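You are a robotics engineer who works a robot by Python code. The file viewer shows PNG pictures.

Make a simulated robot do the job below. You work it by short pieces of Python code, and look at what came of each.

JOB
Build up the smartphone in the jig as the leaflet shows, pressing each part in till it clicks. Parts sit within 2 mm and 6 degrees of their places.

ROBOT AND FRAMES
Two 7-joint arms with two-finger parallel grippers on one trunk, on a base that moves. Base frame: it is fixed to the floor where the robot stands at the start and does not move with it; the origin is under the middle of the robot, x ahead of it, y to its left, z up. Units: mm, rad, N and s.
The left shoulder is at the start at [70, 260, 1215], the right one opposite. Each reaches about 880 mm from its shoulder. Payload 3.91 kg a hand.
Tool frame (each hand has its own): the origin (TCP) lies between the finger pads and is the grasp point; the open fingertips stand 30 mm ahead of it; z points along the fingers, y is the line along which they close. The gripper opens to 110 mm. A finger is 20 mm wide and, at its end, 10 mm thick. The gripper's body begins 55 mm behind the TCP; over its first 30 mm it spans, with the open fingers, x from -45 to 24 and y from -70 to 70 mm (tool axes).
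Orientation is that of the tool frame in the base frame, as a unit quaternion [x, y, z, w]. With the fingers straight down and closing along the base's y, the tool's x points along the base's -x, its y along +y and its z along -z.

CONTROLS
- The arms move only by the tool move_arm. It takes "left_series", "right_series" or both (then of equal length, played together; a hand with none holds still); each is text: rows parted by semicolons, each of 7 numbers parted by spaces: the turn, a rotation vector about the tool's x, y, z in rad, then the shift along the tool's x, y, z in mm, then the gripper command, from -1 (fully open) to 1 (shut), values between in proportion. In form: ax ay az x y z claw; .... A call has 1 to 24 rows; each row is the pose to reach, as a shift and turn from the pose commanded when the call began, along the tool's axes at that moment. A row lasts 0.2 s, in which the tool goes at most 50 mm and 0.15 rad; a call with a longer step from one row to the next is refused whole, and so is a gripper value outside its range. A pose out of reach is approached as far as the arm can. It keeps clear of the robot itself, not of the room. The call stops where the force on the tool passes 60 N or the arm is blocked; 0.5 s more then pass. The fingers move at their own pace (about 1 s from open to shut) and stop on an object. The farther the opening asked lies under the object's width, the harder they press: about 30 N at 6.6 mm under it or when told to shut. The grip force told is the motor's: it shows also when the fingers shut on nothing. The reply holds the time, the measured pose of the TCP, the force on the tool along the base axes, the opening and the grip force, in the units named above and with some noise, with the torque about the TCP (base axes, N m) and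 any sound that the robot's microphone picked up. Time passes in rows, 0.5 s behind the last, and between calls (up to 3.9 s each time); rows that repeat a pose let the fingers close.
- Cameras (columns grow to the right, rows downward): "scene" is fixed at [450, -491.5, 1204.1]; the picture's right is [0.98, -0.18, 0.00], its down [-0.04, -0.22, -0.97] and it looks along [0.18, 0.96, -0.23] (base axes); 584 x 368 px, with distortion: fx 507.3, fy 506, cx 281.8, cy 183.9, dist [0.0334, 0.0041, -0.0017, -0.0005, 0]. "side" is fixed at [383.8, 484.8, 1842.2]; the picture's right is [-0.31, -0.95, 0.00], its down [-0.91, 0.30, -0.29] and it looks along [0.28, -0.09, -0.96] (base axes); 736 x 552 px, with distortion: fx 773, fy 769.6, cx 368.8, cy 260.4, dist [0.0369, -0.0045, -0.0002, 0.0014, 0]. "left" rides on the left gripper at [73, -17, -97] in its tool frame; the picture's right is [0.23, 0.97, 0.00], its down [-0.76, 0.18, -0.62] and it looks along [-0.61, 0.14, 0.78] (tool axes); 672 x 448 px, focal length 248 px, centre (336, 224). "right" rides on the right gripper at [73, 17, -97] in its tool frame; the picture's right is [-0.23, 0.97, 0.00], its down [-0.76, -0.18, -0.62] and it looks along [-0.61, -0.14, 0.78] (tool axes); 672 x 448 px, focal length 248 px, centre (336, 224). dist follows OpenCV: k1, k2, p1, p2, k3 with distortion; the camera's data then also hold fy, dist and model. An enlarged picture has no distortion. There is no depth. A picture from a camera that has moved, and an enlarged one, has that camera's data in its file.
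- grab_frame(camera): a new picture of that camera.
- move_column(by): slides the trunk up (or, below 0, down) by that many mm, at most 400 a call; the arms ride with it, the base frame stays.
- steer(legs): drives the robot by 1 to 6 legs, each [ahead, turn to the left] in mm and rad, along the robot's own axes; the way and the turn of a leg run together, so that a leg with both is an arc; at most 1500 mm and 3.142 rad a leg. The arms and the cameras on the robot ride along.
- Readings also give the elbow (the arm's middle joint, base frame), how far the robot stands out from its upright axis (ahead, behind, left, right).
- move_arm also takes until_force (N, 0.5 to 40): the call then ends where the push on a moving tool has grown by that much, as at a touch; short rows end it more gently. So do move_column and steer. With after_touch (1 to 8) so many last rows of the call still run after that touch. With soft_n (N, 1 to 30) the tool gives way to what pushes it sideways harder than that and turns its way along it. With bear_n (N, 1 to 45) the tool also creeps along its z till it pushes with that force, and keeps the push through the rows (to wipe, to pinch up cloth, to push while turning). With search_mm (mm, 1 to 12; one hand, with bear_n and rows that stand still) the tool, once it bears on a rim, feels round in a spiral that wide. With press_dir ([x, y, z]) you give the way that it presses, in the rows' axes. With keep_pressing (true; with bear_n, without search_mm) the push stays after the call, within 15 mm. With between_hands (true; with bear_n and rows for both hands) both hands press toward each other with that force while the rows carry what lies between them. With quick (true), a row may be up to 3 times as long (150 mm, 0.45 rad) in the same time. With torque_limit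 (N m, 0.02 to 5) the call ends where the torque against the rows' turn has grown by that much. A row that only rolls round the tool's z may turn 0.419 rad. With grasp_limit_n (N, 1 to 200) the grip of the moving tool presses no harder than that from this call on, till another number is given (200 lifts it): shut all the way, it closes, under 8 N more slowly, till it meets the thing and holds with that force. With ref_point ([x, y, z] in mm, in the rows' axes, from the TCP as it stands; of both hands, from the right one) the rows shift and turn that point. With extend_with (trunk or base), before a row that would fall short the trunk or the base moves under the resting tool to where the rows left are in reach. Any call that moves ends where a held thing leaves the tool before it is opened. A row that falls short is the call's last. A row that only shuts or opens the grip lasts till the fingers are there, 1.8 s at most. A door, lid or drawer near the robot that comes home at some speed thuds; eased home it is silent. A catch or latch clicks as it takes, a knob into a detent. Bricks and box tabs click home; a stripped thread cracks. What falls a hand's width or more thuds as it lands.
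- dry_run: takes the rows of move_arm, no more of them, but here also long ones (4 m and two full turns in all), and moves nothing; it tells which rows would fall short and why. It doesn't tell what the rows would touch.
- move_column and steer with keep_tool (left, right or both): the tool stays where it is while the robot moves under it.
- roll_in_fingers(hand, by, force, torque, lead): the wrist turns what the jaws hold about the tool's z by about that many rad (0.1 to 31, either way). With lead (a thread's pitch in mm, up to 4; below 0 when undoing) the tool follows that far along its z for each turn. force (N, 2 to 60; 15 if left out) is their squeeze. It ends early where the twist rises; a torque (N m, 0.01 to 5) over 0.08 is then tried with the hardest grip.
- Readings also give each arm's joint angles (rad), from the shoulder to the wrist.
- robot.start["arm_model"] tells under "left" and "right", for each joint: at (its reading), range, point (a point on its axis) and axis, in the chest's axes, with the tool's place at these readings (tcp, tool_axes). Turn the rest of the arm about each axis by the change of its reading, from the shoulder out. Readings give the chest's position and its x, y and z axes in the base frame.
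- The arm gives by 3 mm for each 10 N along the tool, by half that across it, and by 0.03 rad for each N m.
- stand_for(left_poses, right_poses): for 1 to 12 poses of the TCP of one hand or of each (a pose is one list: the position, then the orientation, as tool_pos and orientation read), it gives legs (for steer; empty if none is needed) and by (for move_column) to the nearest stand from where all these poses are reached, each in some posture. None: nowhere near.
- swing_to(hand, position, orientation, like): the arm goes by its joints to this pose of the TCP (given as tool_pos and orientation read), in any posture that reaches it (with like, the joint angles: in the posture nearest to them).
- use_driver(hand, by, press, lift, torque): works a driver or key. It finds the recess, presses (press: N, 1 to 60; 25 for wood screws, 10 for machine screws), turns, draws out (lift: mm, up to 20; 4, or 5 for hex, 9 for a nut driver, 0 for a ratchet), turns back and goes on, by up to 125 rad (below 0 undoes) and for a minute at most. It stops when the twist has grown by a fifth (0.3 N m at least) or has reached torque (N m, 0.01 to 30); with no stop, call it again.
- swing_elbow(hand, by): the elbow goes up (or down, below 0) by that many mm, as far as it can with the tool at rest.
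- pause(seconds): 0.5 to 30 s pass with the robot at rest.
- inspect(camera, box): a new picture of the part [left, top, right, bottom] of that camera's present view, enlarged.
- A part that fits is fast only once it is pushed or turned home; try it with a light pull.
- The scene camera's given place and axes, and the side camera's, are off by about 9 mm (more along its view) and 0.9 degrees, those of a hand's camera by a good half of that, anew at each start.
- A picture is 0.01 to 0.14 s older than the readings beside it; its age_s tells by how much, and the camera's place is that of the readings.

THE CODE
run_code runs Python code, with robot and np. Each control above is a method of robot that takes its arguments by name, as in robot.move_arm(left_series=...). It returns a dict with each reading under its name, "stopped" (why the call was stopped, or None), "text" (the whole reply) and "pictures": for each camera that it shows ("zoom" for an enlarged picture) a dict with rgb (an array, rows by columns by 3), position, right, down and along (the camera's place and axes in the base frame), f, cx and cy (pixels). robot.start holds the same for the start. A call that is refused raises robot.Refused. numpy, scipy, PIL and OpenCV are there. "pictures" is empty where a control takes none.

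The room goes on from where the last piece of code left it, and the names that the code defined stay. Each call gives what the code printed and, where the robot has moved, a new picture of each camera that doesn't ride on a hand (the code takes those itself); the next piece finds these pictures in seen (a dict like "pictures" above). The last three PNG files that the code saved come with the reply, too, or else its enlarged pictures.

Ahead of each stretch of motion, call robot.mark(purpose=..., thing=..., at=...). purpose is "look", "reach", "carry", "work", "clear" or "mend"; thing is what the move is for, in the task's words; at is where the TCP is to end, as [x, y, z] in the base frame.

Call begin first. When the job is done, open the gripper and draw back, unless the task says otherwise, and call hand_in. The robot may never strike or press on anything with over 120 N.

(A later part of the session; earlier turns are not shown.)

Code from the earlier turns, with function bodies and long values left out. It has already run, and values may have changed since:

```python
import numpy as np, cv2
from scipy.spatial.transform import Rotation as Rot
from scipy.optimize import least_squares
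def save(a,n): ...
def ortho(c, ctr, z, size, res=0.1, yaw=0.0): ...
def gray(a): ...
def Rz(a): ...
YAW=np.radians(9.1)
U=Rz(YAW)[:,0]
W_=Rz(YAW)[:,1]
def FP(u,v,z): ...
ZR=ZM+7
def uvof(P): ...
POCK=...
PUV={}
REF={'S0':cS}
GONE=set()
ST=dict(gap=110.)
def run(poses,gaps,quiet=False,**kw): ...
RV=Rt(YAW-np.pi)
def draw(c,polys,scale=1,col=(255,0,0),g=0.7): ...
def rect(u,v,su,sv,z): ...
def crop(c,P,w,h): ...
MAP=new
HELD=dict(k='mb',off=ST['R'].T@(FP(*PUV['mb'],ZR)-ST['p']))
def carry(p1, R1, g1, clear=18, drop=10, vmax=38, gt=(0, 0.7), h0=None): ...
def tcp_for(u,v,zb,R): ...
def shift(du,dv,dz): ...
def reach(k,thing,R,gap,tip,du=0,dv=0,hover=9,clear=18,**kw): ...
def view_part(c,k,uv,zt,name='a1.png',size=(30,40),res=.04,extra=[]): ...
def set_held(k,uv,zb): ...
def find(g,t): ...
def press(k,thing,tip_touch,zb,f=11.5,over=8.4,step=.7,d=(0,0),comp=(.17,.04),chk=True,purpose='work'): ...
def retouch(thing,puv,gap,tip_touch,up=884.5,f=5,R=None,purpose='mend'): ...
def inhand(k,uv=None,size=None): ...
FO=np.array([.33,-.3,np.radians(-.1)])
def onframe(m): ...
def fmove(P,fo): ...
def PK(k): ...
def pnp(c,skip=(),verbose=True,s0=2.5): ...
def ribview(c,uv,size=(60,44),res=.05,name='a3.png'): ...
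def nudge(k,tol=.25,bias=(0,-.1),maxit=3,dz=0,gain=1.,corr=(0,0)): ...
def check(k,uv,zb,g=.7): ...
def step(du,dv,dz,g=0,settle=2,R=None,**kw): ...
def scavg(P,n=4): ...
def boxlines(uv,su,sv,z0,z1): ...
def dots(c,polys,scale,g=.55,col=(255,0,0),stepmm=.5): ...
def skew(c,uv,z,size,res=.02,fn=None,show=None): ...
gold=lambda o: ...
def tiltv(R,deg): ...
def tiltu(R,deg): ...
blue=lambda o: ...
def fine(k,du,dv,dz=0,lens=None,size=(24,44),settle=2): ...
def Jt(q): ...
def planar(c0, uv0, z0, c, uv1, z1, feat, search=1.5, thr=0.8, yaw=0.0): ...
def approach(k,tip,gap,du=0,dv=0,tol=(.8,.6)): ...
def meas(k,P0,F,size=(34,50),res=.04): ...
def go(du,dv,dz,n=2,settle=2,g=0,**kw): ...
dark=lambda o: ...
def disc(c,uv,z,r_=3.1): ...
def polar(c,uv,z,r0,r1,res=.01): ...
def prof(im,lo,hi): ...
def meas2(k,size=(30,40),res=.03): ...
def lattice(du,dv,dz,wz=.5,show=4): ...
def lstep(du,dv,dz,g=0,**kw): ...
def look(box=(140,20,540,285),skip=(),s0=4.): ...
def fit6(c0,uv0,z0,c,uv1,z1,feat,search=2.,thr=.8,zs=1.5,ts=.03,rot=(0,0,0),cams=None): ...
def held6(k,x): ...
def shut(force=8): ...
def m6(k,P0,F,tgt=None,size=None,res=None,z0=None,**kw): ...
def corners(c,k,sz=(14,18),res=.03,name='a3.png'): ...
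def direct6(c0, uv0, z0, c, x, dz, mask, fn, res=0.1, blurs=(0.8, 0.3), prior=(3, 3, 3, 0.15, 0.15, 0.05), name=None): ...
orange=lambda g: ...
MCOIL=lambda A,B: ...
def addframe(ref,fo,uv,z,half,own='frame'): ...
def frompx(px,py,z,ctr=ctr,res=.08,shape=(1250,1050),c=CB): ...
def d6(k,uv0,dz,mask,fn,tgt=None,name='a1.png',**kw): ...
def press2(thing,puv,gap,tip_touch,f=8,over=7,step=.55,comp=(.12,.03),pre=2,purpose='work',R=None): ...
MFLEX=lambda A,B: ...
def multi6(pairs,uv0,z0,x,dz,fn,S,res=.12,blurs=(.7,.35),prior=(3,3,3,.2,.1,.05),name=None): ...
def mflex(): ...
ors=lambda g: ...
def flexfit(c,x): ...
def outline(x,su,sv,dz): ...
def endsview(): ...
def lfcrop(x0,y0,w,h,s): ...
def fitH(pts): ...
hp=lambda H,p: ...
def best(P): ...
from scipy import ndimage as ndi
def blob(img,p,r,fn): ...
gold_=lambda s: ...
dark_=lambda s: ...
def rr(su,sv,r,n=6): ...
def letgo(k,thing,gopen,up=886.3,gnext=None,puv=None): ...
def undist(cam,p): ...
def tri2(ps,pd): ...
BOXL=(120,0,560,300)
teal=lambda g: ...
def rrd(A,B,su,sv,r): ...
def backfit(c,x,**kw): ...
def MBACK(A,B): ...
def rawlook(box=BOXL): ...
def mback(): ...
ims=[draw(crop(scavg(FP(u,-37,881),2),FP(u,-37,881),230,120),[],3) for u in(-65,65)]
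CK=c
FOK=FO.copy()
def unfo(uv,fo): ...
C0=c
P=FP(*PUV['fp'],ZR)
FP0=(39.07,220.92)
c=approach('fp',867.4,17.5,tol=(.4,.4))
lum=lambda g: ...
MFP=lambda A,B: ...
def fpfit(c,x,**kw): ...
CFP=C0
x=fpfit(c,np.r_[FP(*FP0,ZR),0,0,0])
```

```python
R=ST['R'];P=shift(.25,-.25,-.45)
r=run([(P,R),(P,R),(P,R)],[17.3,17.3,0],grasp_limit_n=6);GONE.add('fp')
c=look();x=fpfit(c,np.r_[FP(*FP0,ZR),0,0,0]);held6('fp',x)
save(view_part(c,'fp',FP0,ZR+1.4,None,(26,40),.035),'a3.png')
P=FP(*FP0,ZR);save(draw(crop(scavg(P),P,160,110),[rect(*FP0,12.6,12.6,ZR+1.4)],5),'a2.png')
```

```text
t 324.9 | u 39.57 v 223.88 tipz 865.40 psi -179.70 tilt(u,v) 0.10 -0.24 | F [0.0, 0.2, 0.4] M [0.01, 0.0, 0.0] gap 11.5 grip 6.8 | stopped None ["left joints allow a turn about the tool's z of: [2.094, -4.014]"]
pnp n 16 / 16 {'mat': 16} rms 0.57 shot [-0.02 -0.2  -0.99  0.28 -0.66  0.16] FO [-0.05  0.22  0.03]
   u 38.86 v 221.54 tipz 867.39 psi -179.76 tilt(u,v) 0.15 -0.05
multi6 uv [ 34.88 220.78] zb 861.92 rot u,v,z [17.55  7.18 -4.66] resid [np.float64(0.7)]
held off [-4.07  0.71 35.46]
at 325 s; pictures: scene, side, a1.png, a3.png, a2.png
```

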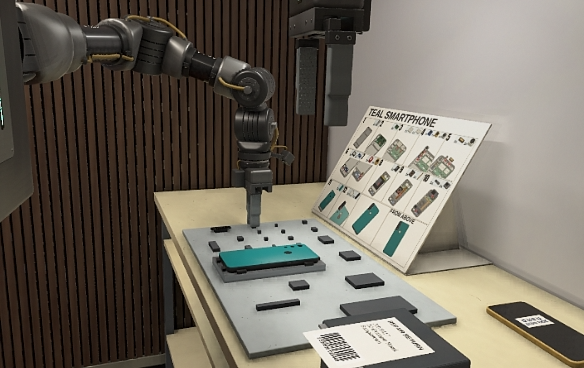

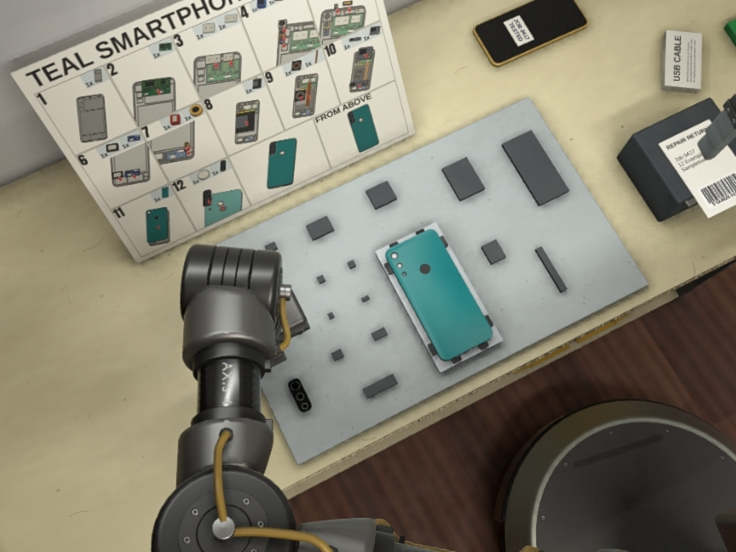

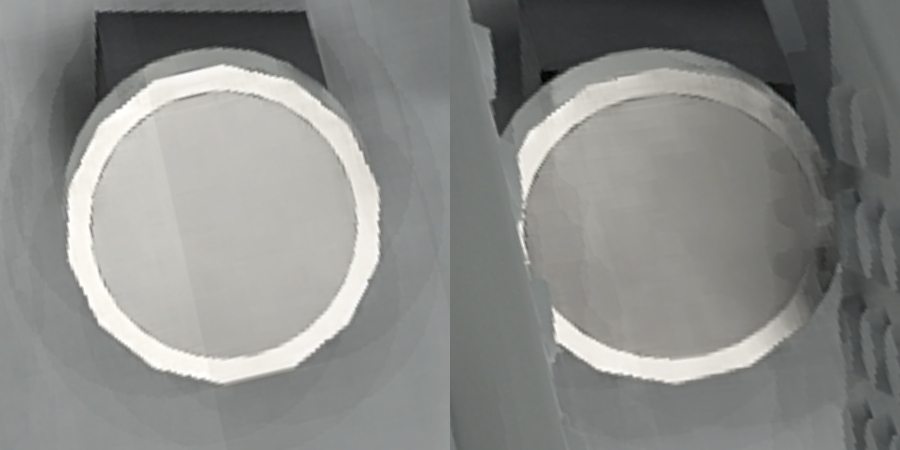

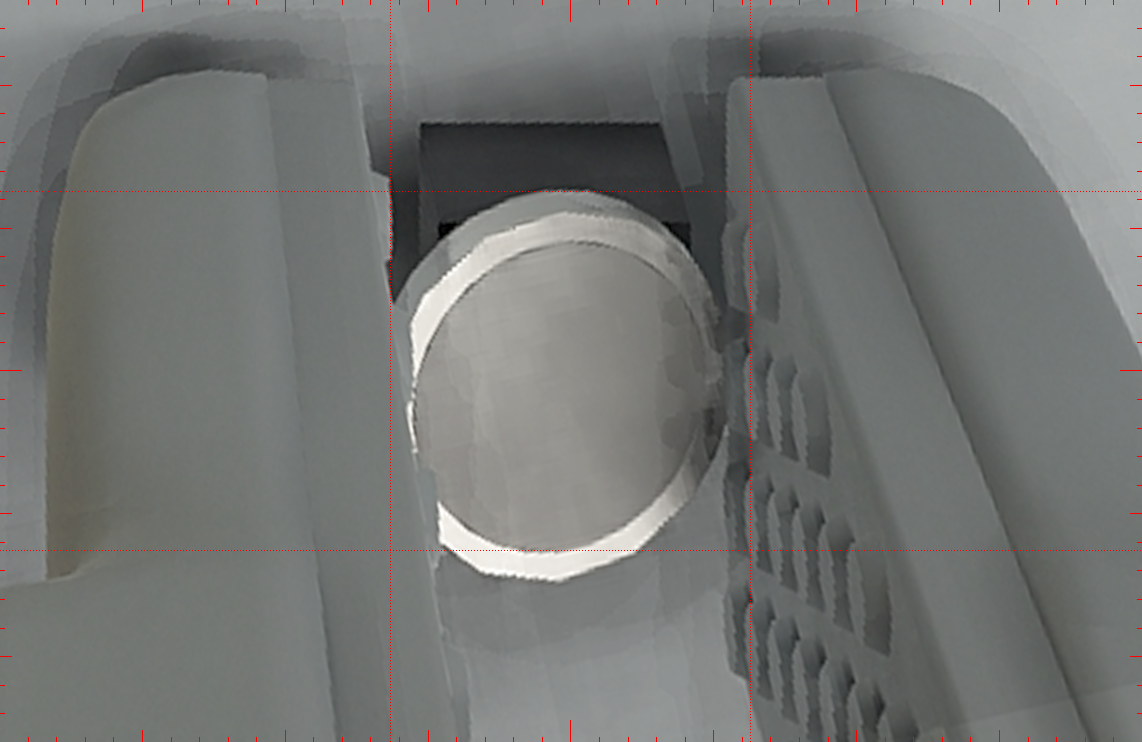

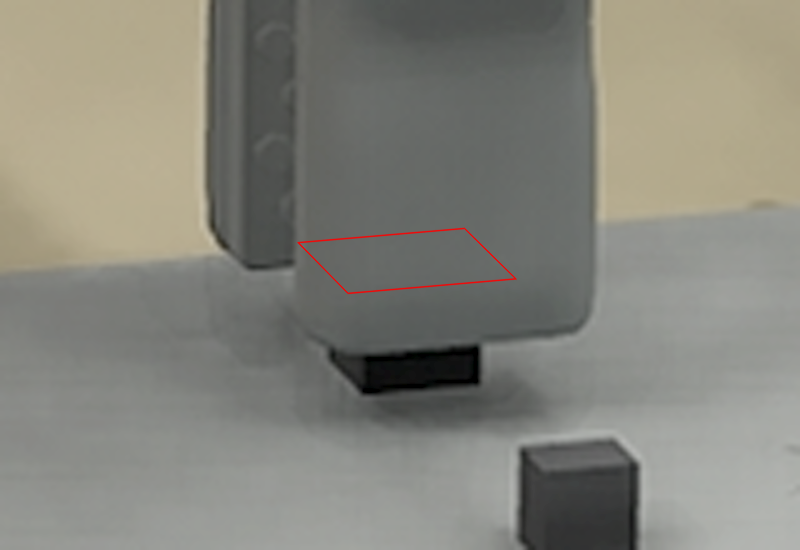

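```python
robot.mark(purpose='mend',thing='fingerprint sensor (step 12)',at=[float(x) for x in shift(0,0,-3)])
R=ST['R'];ps=[(shift(.04*i,0,-.65*i),R) for i in range(1,7)]
r=run(ps+[ps[-1]]*2,[0]*8,until_force=16);print(r.get('left_mean force'))
c=look();save(view_part(c,'fp',FP0,ZR+1.4,None,(26,40),.035),'a3.png')
```

```text
t 326.7 | u 40.48 v 223.22 tipz 863.00 psi -179.70 tilt(u,v) 0.10 -0.24 | F [-0.9, 1.4, 4.3] M [-0.01, 0.02, 0.0] gap 12.0 grip 7.9 | stopped None ["left joints allow a turn about the tool's z of: [2.094, -4.014]"]
[-1.14, 0.72, 4.16]
pnp n 19 / 19 {'mat': 19} rms 0.50 shot [ 1.61 -0.2   0.25 -0.12 -0.28  2.56] FO [-0.05  0.22  0.03]
   u 40.13 v 221.12 tipz 864.29 psi -179.76 tilt(u,v) 0.16 -0.11
at 327 s; pictures: scene, side, a3.png
```

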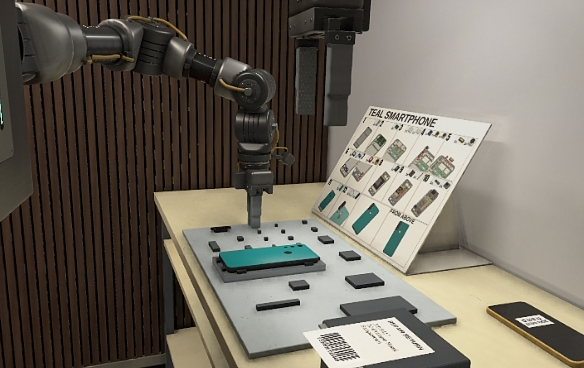

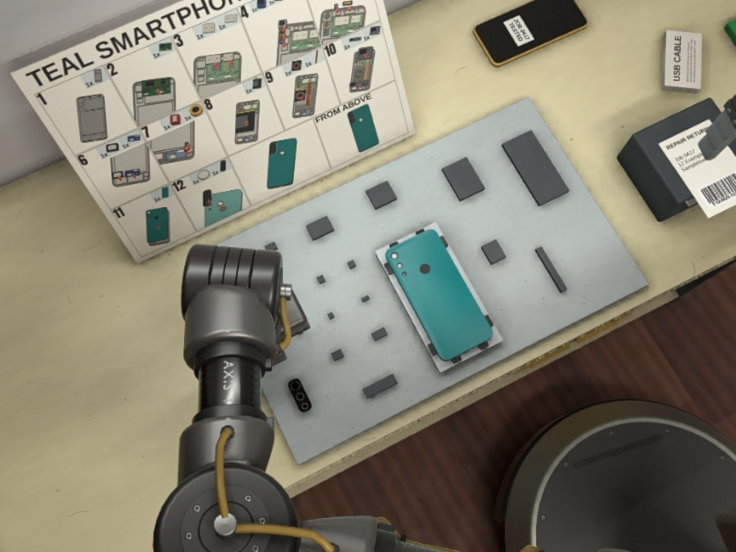

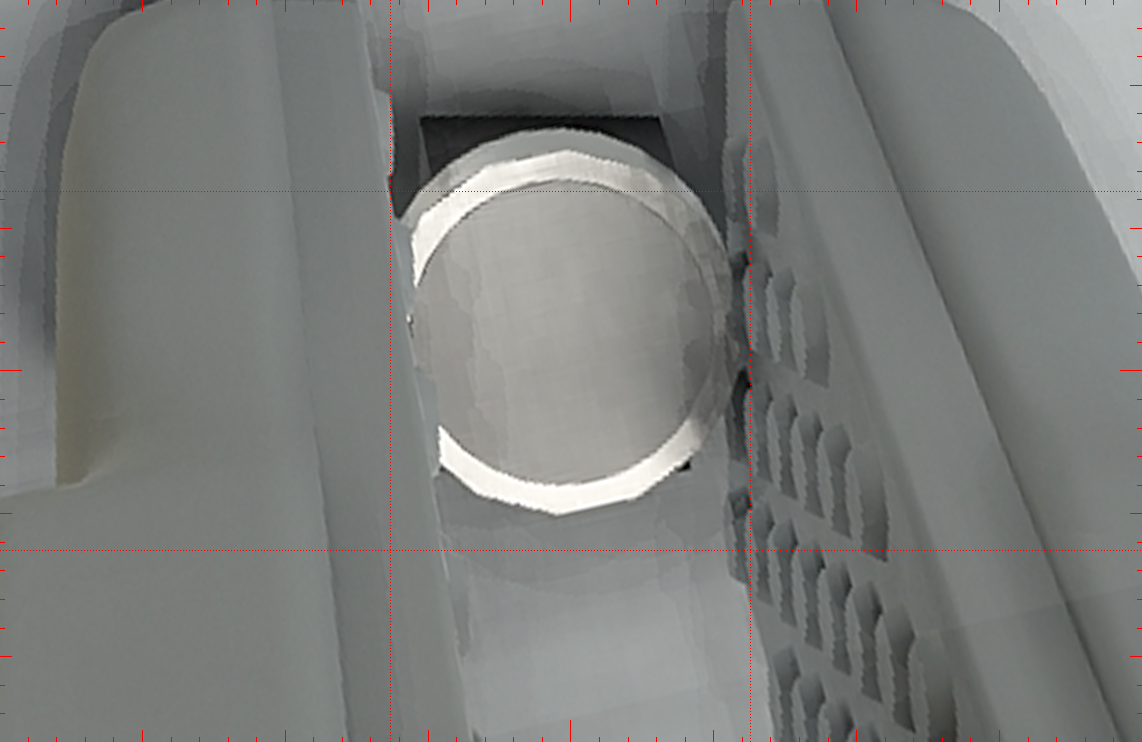

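```python
def ellipse_pts(c,uv,z,r0=5.33,show=None):
    res=.02;o=gray(ortho(c,FP(*uv,z),z,(16,16),res,YAW)).astype(np.float32);o=cv2.GaussianBlur(o,(0,0),2.0);h=(o.shape[0]-1)/2;P=[]
    for a in np.radians(np.arange(0,360,4)):
        rs=np.arange(r0-.55,r0+.55,.01);du,dv=rs*np.cos(a),rs*np.sin(a)
        pr=ndi.map_coordinates(o,[h-du/res,h-dv/res],order=1);g=np.gradient(pr);i=g.argmax()
        if g[i]>.9 and 3<i<len(rs)-4: P.append((uv[0]+du[i],uv[1]+dv[i],g[i]))
    return np.array(P)
def circfit(c,uv,zb,r=None,zs=.3,x0=None):
    z=zb+1.4;P=ellipse_pts(c,uv,z);rays=np.array([FP(a,b,z) for a,b,_ in P])-c['position']
    def f(x):
        C=FP(x[0],x[1],x[2]);n=Rot.from_rotvec(x[3]*U+x[4]*W_).as_matrix()[:,2];t=((C-c['position'])@n)/(rays@n);Q=c['position']+rays*t[:,None]
        return np.r_[(np.linalg.norm(Q-C,axis=1)-(x[5] if r is None else r))/.02,(x[2]-z)/zs,x[3]/.2,x[4]/.2,(x[5]-5.33)/1]
    s=least_squares(f,[*uv,z,0,0,5.33],loss='cauchy',f_scale=1.5);x=s.x
    print('circle n',len(P),'top centre',x[:3],'tilt u,v',np.degrees(x[3:5]),'r %.3f'%x[5],'rms %.3f'%(np.median(np.abs(s.fun[:-4]))*.02));return x
x0=circfit(CFP,FP0,ZR,zs=.01);RFP=x0[5]
x=circfit(c,(40.42,221.15),ZR+.2,r=RFP,zs=.2)
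```

```text
circle n 90 top centre [ 39.07 220.95 868.82] tilt u,v [0.08 0.31] r 5.350 rms 0.014
circle n 79 top centre [ 40.29 221.21 868.59] tilt u,v [0.64 0.24] r 5.330 rms 0.012
at 327 s; pictures: none, as the robot has not moved
```

```python
set_held('fp',(40.42,221.23),ZR+.02)
G=tcp_for(*PK('fp'),889.3,RV)
robot.mark(purpose='carry',thing='fingerprint sensor (step 12)',at=[float(x) for x in tcp_for(*PK('fp'),887.6,RV)])
p0=ST['p'].copy();R=ST['R']
ps,gs=carry(G,RV,0,clear=20,drop=8,vmax=30);r=run(ps+[ps[-1]],gs+[0])
def mfp():
    c=look(BOXL);Pb=ST['p']+ST['R']@HELD['off'];x=circfit(c,uvof(Pb),Pb[2],r=RFP,zs=.05);ST['x']=x
    print('   by offset',uvof(Pb),'zb %.2f'%Pb[2],'target',PK('fp'),'to go',PK('fp')-x[:2])
    save(view_part(c,'fp',PK('fp'),882.8,None,(40,50),.05),'a1.png');return c
c=mfp()
```

```text
held {'k': 'fp', 'off': array([ 0.21, -0.16, 26.85])}
t 330.4 | u 33.94 v 1.57 tipz 882.60 psi -180.27 tilt(u,v) -0.22 0.13 | F [0.6, 1.1, 1.4] M [-0.01, -0.02, -0.05] gap 11.9 grip 7.7 | stopped None ["left joints allow a turn about the tool's z of: [2.618, -3.316]"]
pnp n 8 / 8 {'mat': 8} rms 0.44 shot [ 0.21  0.55 -1.01 -0.2  -0.57  2.19] FO [-0.05  0.22  0.03]
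   u 34.95 v 0.85 tipz 884.24 psi -180.31 tilt(u,v) -0.34 0.27
circle n 80 top centre [ 35.02   1.12 888.78] tilt u,v [0.82 0.46] r 5.330 rms 0.009
   by offset [35.    1.14] zb 887.39 target [35.15  0.16] to go [ 0.13 -0.96]
at 330 s; pictures: scene, side, a1.png
```

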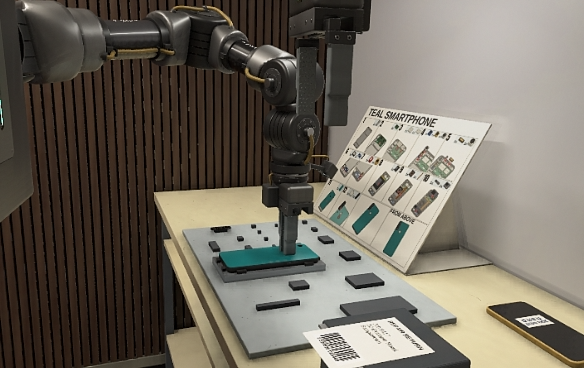

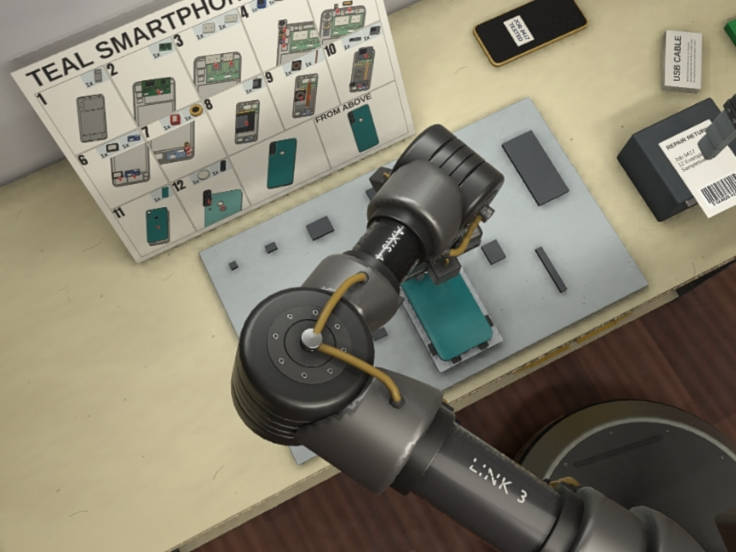

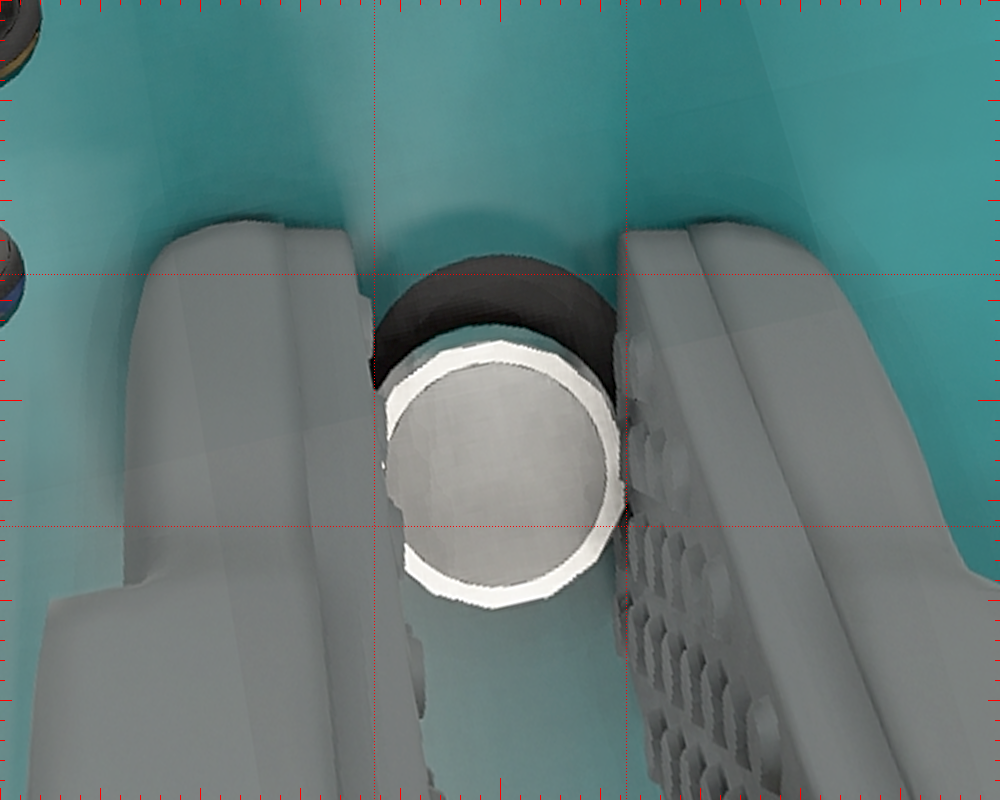

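```python
R=ST['R'];a=shift(0,-.2,.7);b=shift(.05,-.7,.7)
r=run([(a,R),(b,R),(b,R),(b,R)],[0]*4);print(r.get('left_mean force'));c=mfp()
```

```text
t 331.3 | u 34.56 v 1.67 tipz 883.20 psi -180.27 tilt(u,v) -0.22 0.13 | F [0.5, 0.9, 0.9] M [-0.01, -0.02, -0.01] gap 11.9 grip 8.2 | stopped None ["left joints allow a turn about the tool's z of: [2.618, -3.316]"]
[0.73, 0.39, 1.1]
pnp n 8 / 8 {'mat': 8} rms 0.44 shot [ 0.56  0.41 -2.63  1.01 -0.9   1.25] FO [-0.05  0.22  0.03]
   u 33.96 v 0.47 tipz 884.28 psi -180.27 tilt(u,v) -0.31 0.24
circle n 81 top centre [ 34.04   0.74 888.81] tilt u,v [0.8 0.4] r 5.330 rms 0.012
   by offset [34.03  0.75] zb 887.43 target [35.15  0.16] to go [ 1.11 -0.58]
at 331 s; pictures: scene, side, a1.png
```

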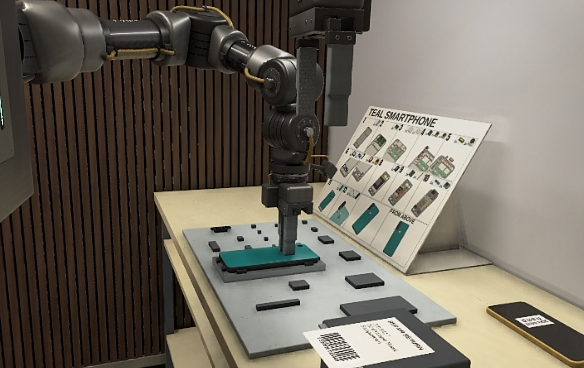

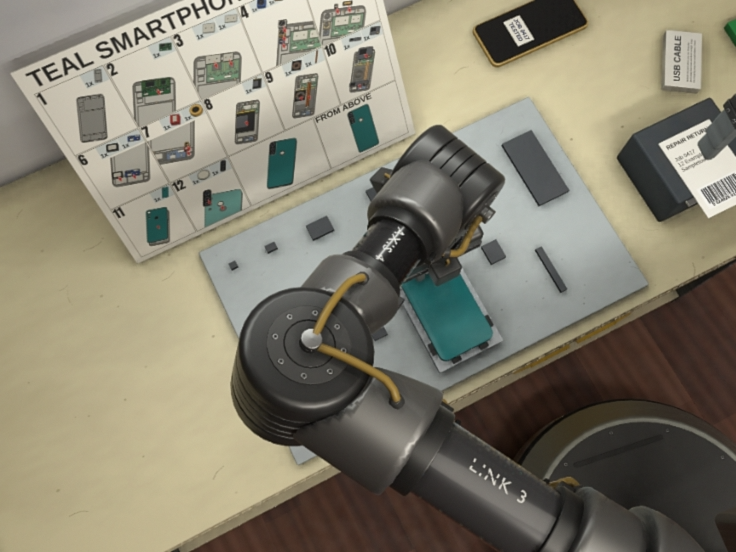

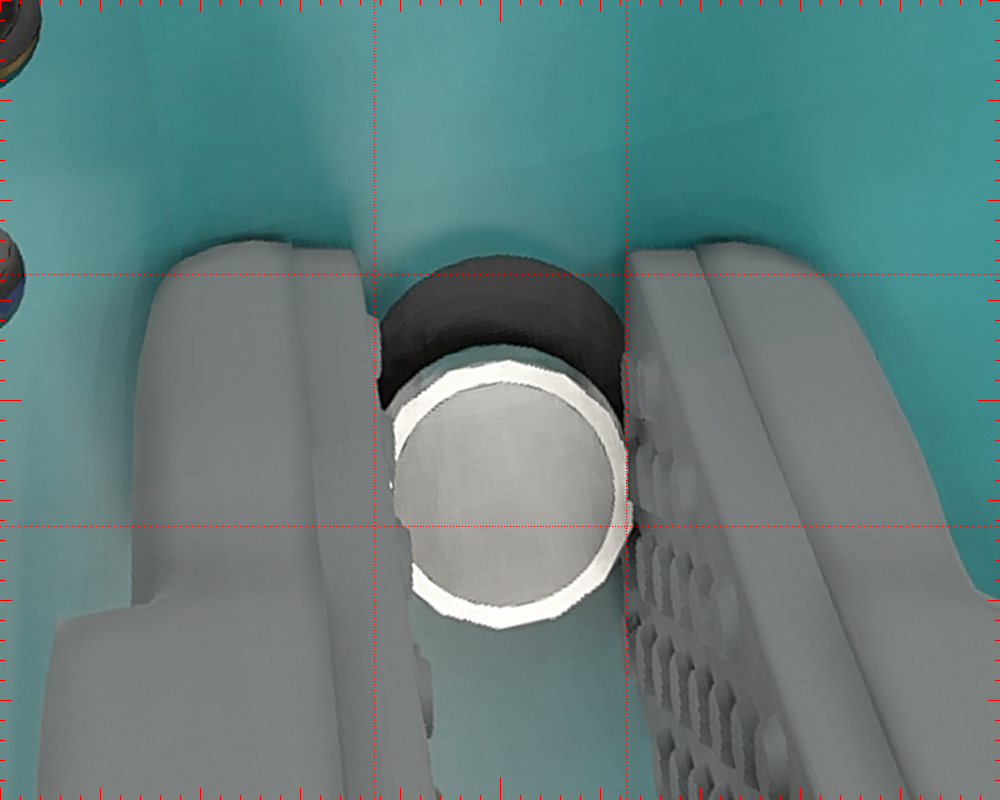

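```python
R=ST['R'];a=shift(.3,-.1,.9);b=shift(.95,-.25,.9)
r=run([(a,R),(b,R),(b,R),(b,R)],[0]*4);print(r.get('left_mean force'));c=mfp()
```

```text
t 332.2 | u 35.68 v 1.09 tipz 884.60 psi -180.38 tilt(u,v) -0.32 0.26 | F [-0.3, -0.4, 0.0] M [0.02, -0.01, 0.02] gap 11.9 grip 7.6 | stopped None ["left joints allow a turn about the tool's z of: [2.618, -3.316]"]
[0.29, 0.11, 0.68]
pnp n 8 / 8 {'mat': 8} rms 0.44 shot [ 1.24  0.53 -0.94  0.26 -0.64  1.6 ] FO [-0.05  0.22  0.03]
   u 35.04 v 0.30 tipz 885.03 psi -180.31 tilt(u,v) -0.39 0.25
circle n 81 top centre [ 35.09   0.57 889.56] tilt u,v [0.8 0.5] r 5.330 rms 0.011
   by offset [35.08  0.58] zb 888.18 target [35.15  0.16] to go [ 0.06 -0.41]
at 332 s; pictures: scene, side, a1.png
```

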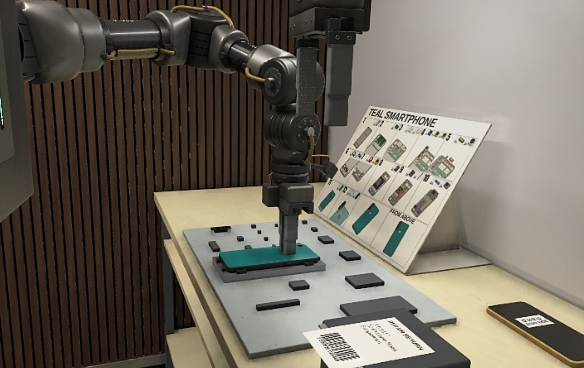

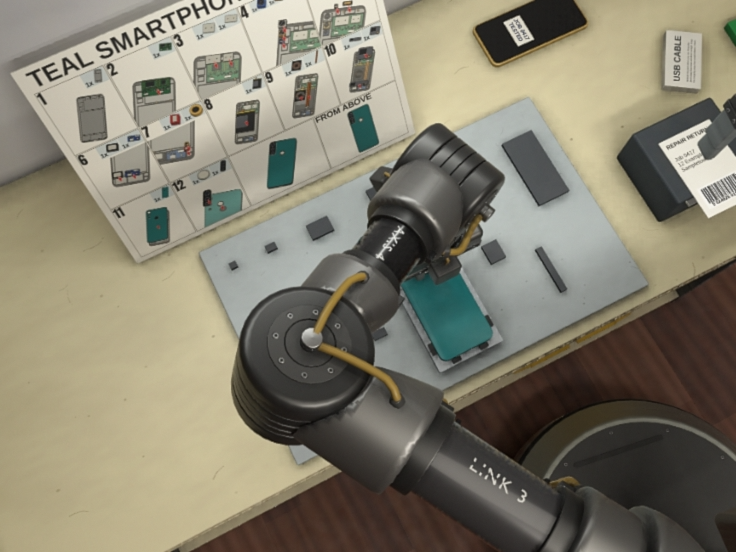

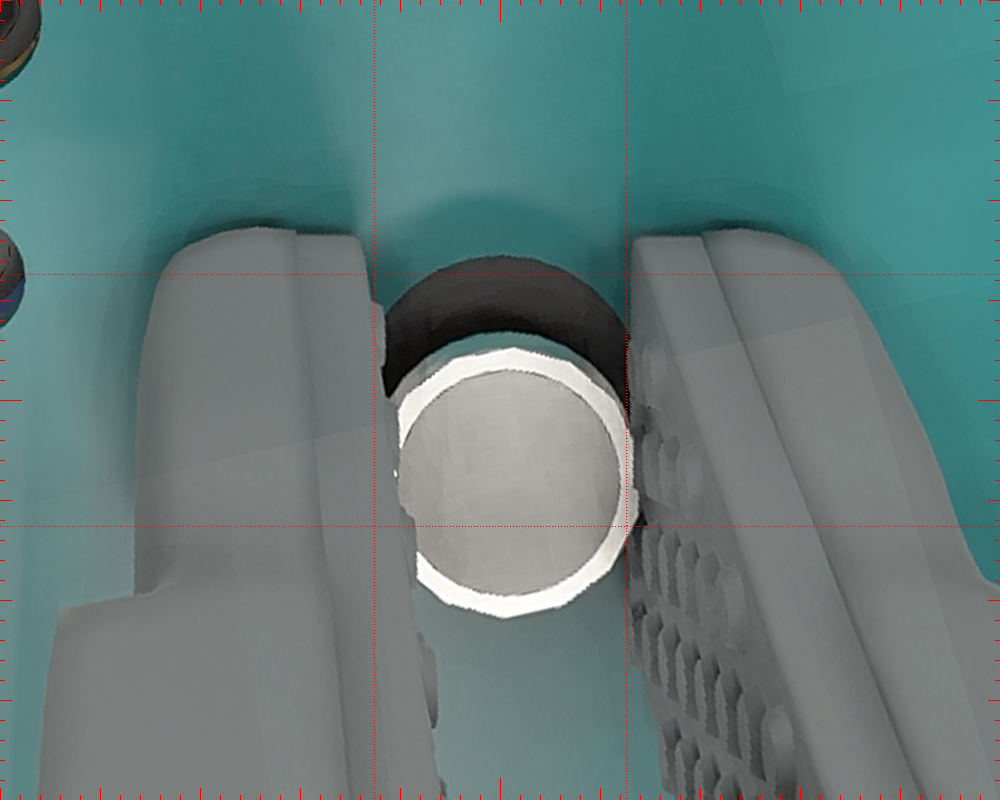

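```python
go(0,-.3,-.25,n=1);c=mfp()
```

```text
t 332.9 | u 36.33 v 0.07 tipz 882.90 psi -180.38 tilt(u,v) -0.45 0.15 | F [0.7, 0.3, 0.7] M [-0.02, 0.02, -0.01] gap 11.9 grip 8.1 | stopped None ["left joints allow a turn about the tool's z of: [2.618, -3.316]"]
   mean F [0.01, 0.38, -0.18]
pnp n 8 / 8 {'mat': 8} rms 0.40 shot [ 1.7   0.7  -0.07 -0.13 -0.25  0.65] FO [-0.05  0.22  0.03]
   u 35.93 v -1.07 tipz 884.79 psi -180.32 tilt(u,v) -0.40 0.25
circle n 80 top centre [ 35.98  -0.8  889.33] tilt u,v [0.81 0.51] r 5.330 rms 0.009
   by offset [35.96 -0.79] zb 887.94 target [35.15  0.16] to go [-0.83  0.96]
at 333 s; pictures: scene, side, a1.png
```

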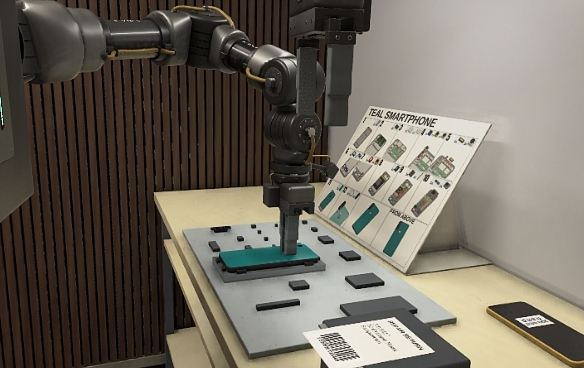

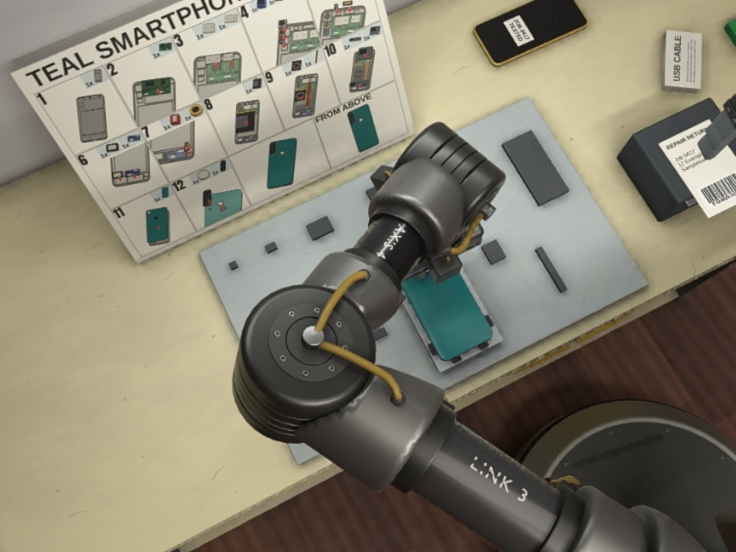

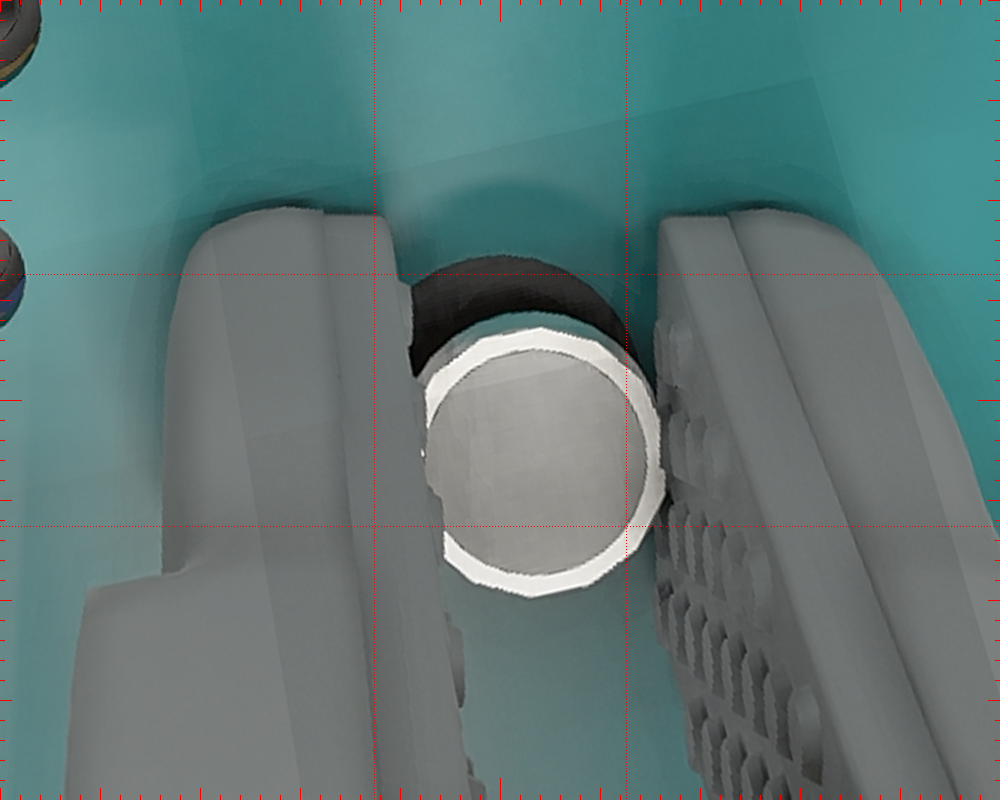

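```python
go(-.6,.6,.05,n=1);c=mfp()
```

```text
t 333.6 | u 35.24 v 1.46 tipz 884.40 psi -180.38 tilt(u,v) -0.44 0.27 | F [1.0, 0.0, -0.6] M [-0.01, 0.0, 0.0] gap 11.9 grip 8.1 | stopped None ["left joints allow a turn about the tool's z of: [2.618, -3.316]"]
   mean F [-0.26, -0.2, -0.22]
pnp n 8 / 8 {'mat': 8} rms 0.42 shot [ 0.89 -0.06  0.53 -0.38 -0.18  0.44] FO [-0.05  0.22  0.03]
   u 35.12 v -0.48 tipz 885.64 psi -180.30 tilt(u,v) -0.37 0.25
circle n 81 top centre [ 35.18  -0.21 890.17] tilt u,v [0.81 0.52] r 5.330 rms 0.010
   by offset [35.17 -0.2 ] zb 888.79 target [35.15  0.16] to go [-0.03  0.37]
at 334 s; pictures: scene, side, a1.png
```

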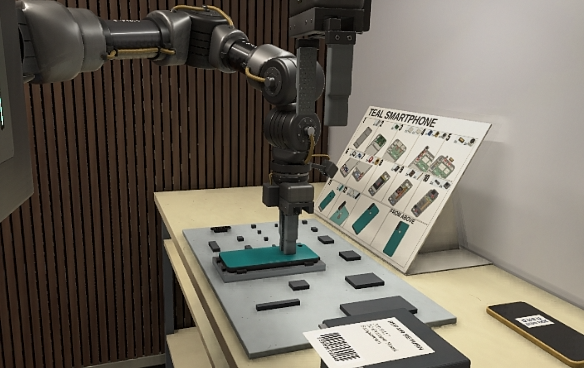

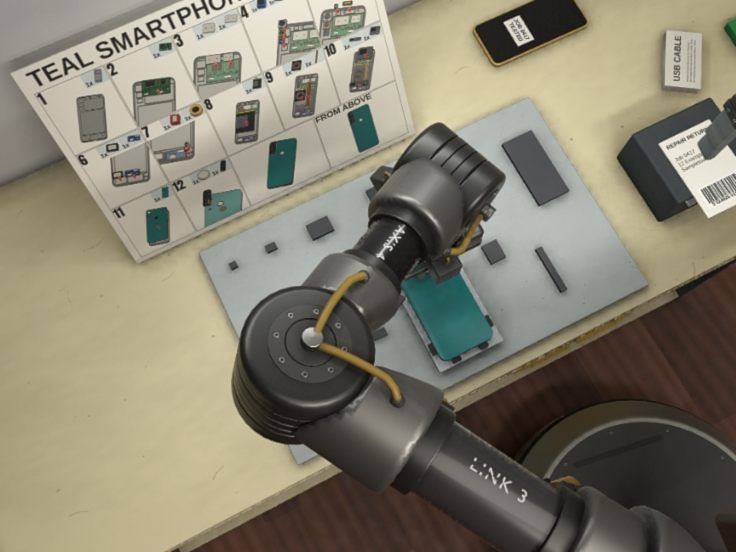

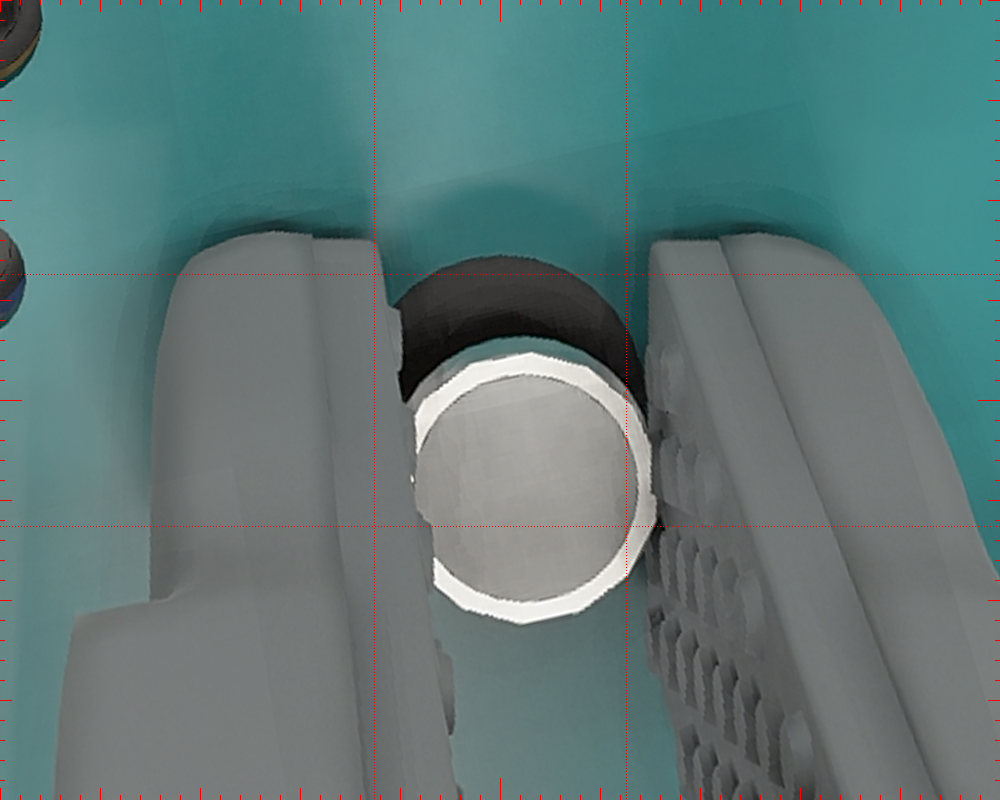

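```python
go(0,.3,-.8,n=1);c=mfp()
```

```text
t 334.3 | u 35.22 v 1.36 tipz 884.30 psi -180.38 tilt(u,v) -0.44 0.27 | F [-0.3, 0.8, -0.4] M [0.02, 0.0, 0.0] gap 11.9 grip 8.0 | stopped None ["left joints allow a turn about the tool's z of: [2.618, -3.316]"]
   mean F [-0.09, 0.43, -0.04]
pnp n 8 / 8 {'mat': 8} rms 0.47 shot [ 0.92 -0.11  0.52 -0.34 -0.16  0.51] FO [-0.05  0.22  0.03]
   u 35.15 v -0.54 tipz 885.62 psi -180.31 tilt(u,v) -0.37 0.25
circle n 81 top centre [ 35.21  -0.28 890.15] tilt u,v [0.79 0.44] r 5.330 rms 0.011
   by offset [35.19 -0.26] zb 888.77 target [35.15  0.16] to go [-0.06  0.44]
at 334 s; pictures: scene, side, a1.png
```

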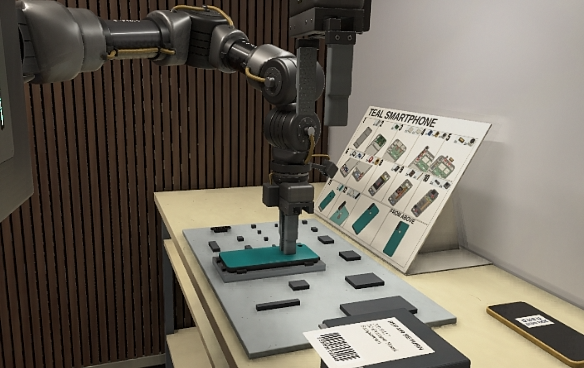

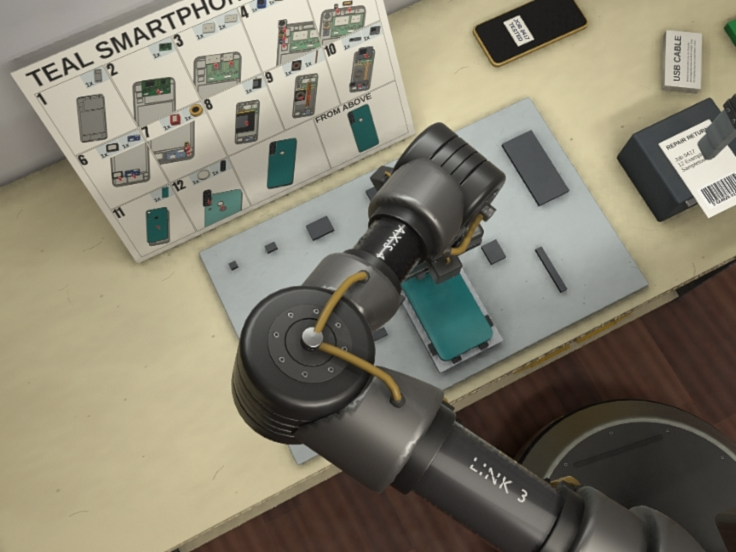

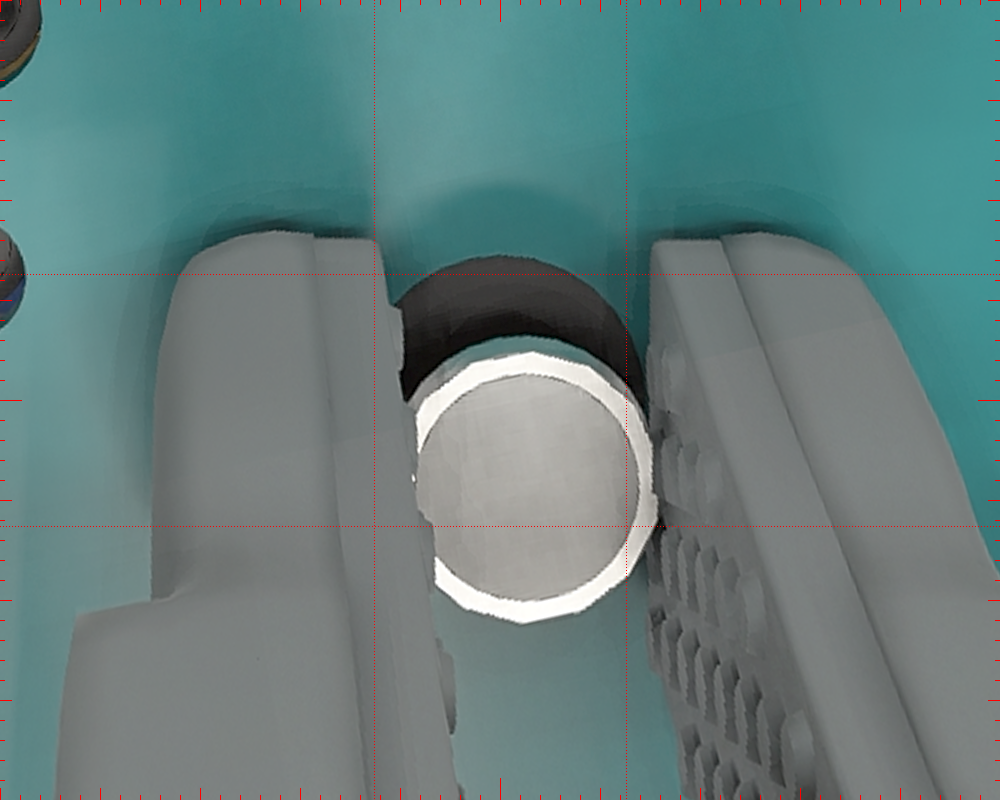

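```python
go(0,.12,-.3,n=1);c=mfp()
```

```text
t 335.0 | u 33.90 v 0.66 tipz 882.30 psi -180.38 tilt(u,v) -0.44 0.27 | F [0.1, -0.2, 0.7] M [0.0, 0.01, 0.03] gap 11.9 grip 8.2 | stopped None ["left joints allow a turn about the tool's z of: [2.618, -3.316]"]
   mean F [-0.21, 0.27, -0.35]
pnp n 8 / 8 {'mat': 8} rms 0.79 shot [ 0.17  1.29 -0.07 -0.03 -0.87  1.61] FO [-0.05  0.22  0.03]
   u 34.37 v -0.02 tipz 884.39 psi -180.30 tilt(u,v) -0.35 0.26
circle n 82 top centre [ 34.43   0.24 888.92] tilt u,v [0.77 0.4 ] r 5.330 rms 0.011
   by offset [34.42  0.26] zb 887.54 target [35.15  0.16] to go [ 0.72 -0.08]
at 335 s; pictures: scene, side, a1.png
```

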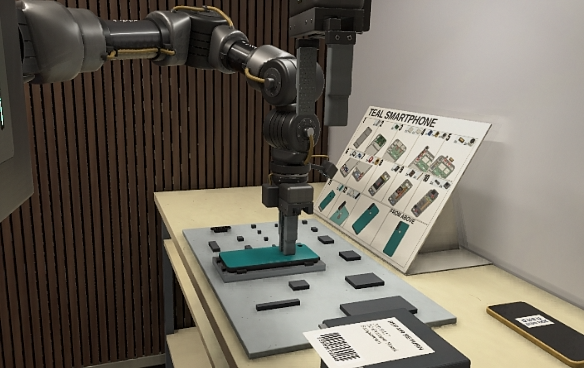

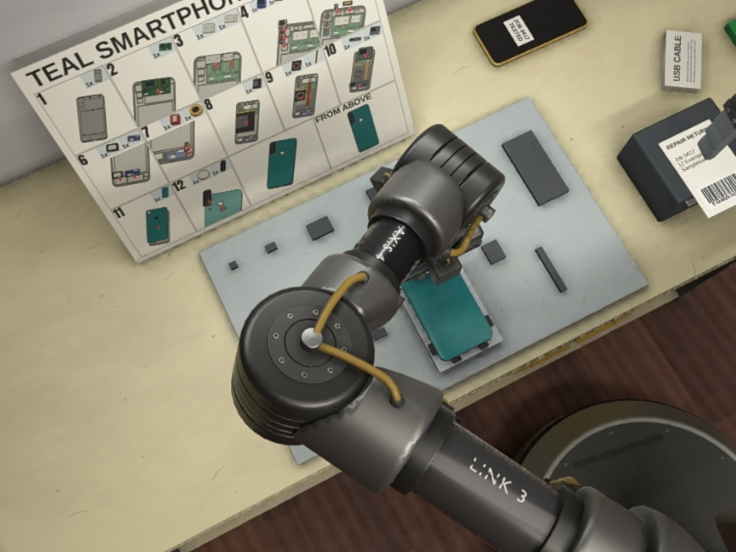

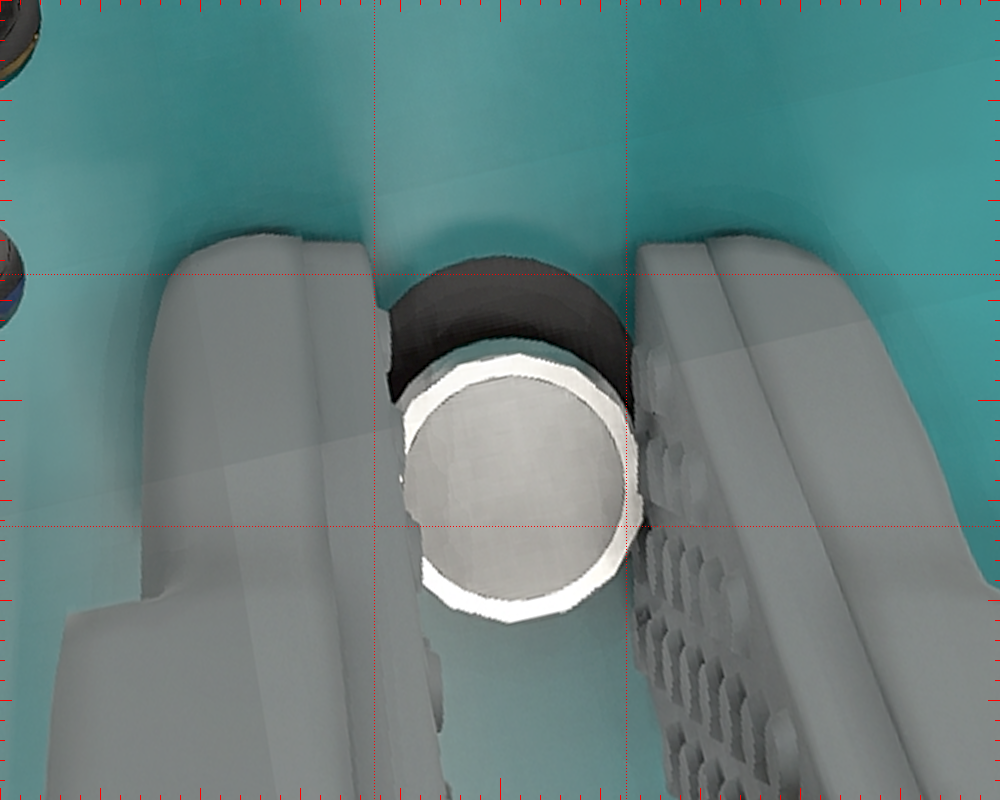

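```python
go(.5,.03,.05,n=1);c=mfp()
```

```text
t 335.7 | u 34.95 v 0.90 tipz 882.20 psi -180.38 tilt(u,v) -0.44 0.27 | F [-0.9, 0.3, 0.0] M [-0.02, -0.01, 0.01] gap 11.9 grip 7.6 | stopped None ["left joints allow a turn about the tool's z of: [2.618, -3.316]"]
   mean F [-0.03, 0.19, 0.79]
pnp n 8 / 8 {'mat': 8} rms 0.53 shot [ 1.82 -0.06 -0.57 -0.71 -0.79  1.47] FO [-0.05  0.22  0.03]
   u 35.37 v -0.21 tipz 884.32 psi -180.32 tilt(u,v) -0.41 0.25
circle n 81 top centre [ 35.42   0.07 888.85] tilt u,v [0.79 0.52] r 5.330 rms 0.010
   by offset [35.39  0.07] zb 887.47 target [35.15  0.16] to go [-0.27  0.09]
at 336 s; pictures: scene, side, a1.png
```

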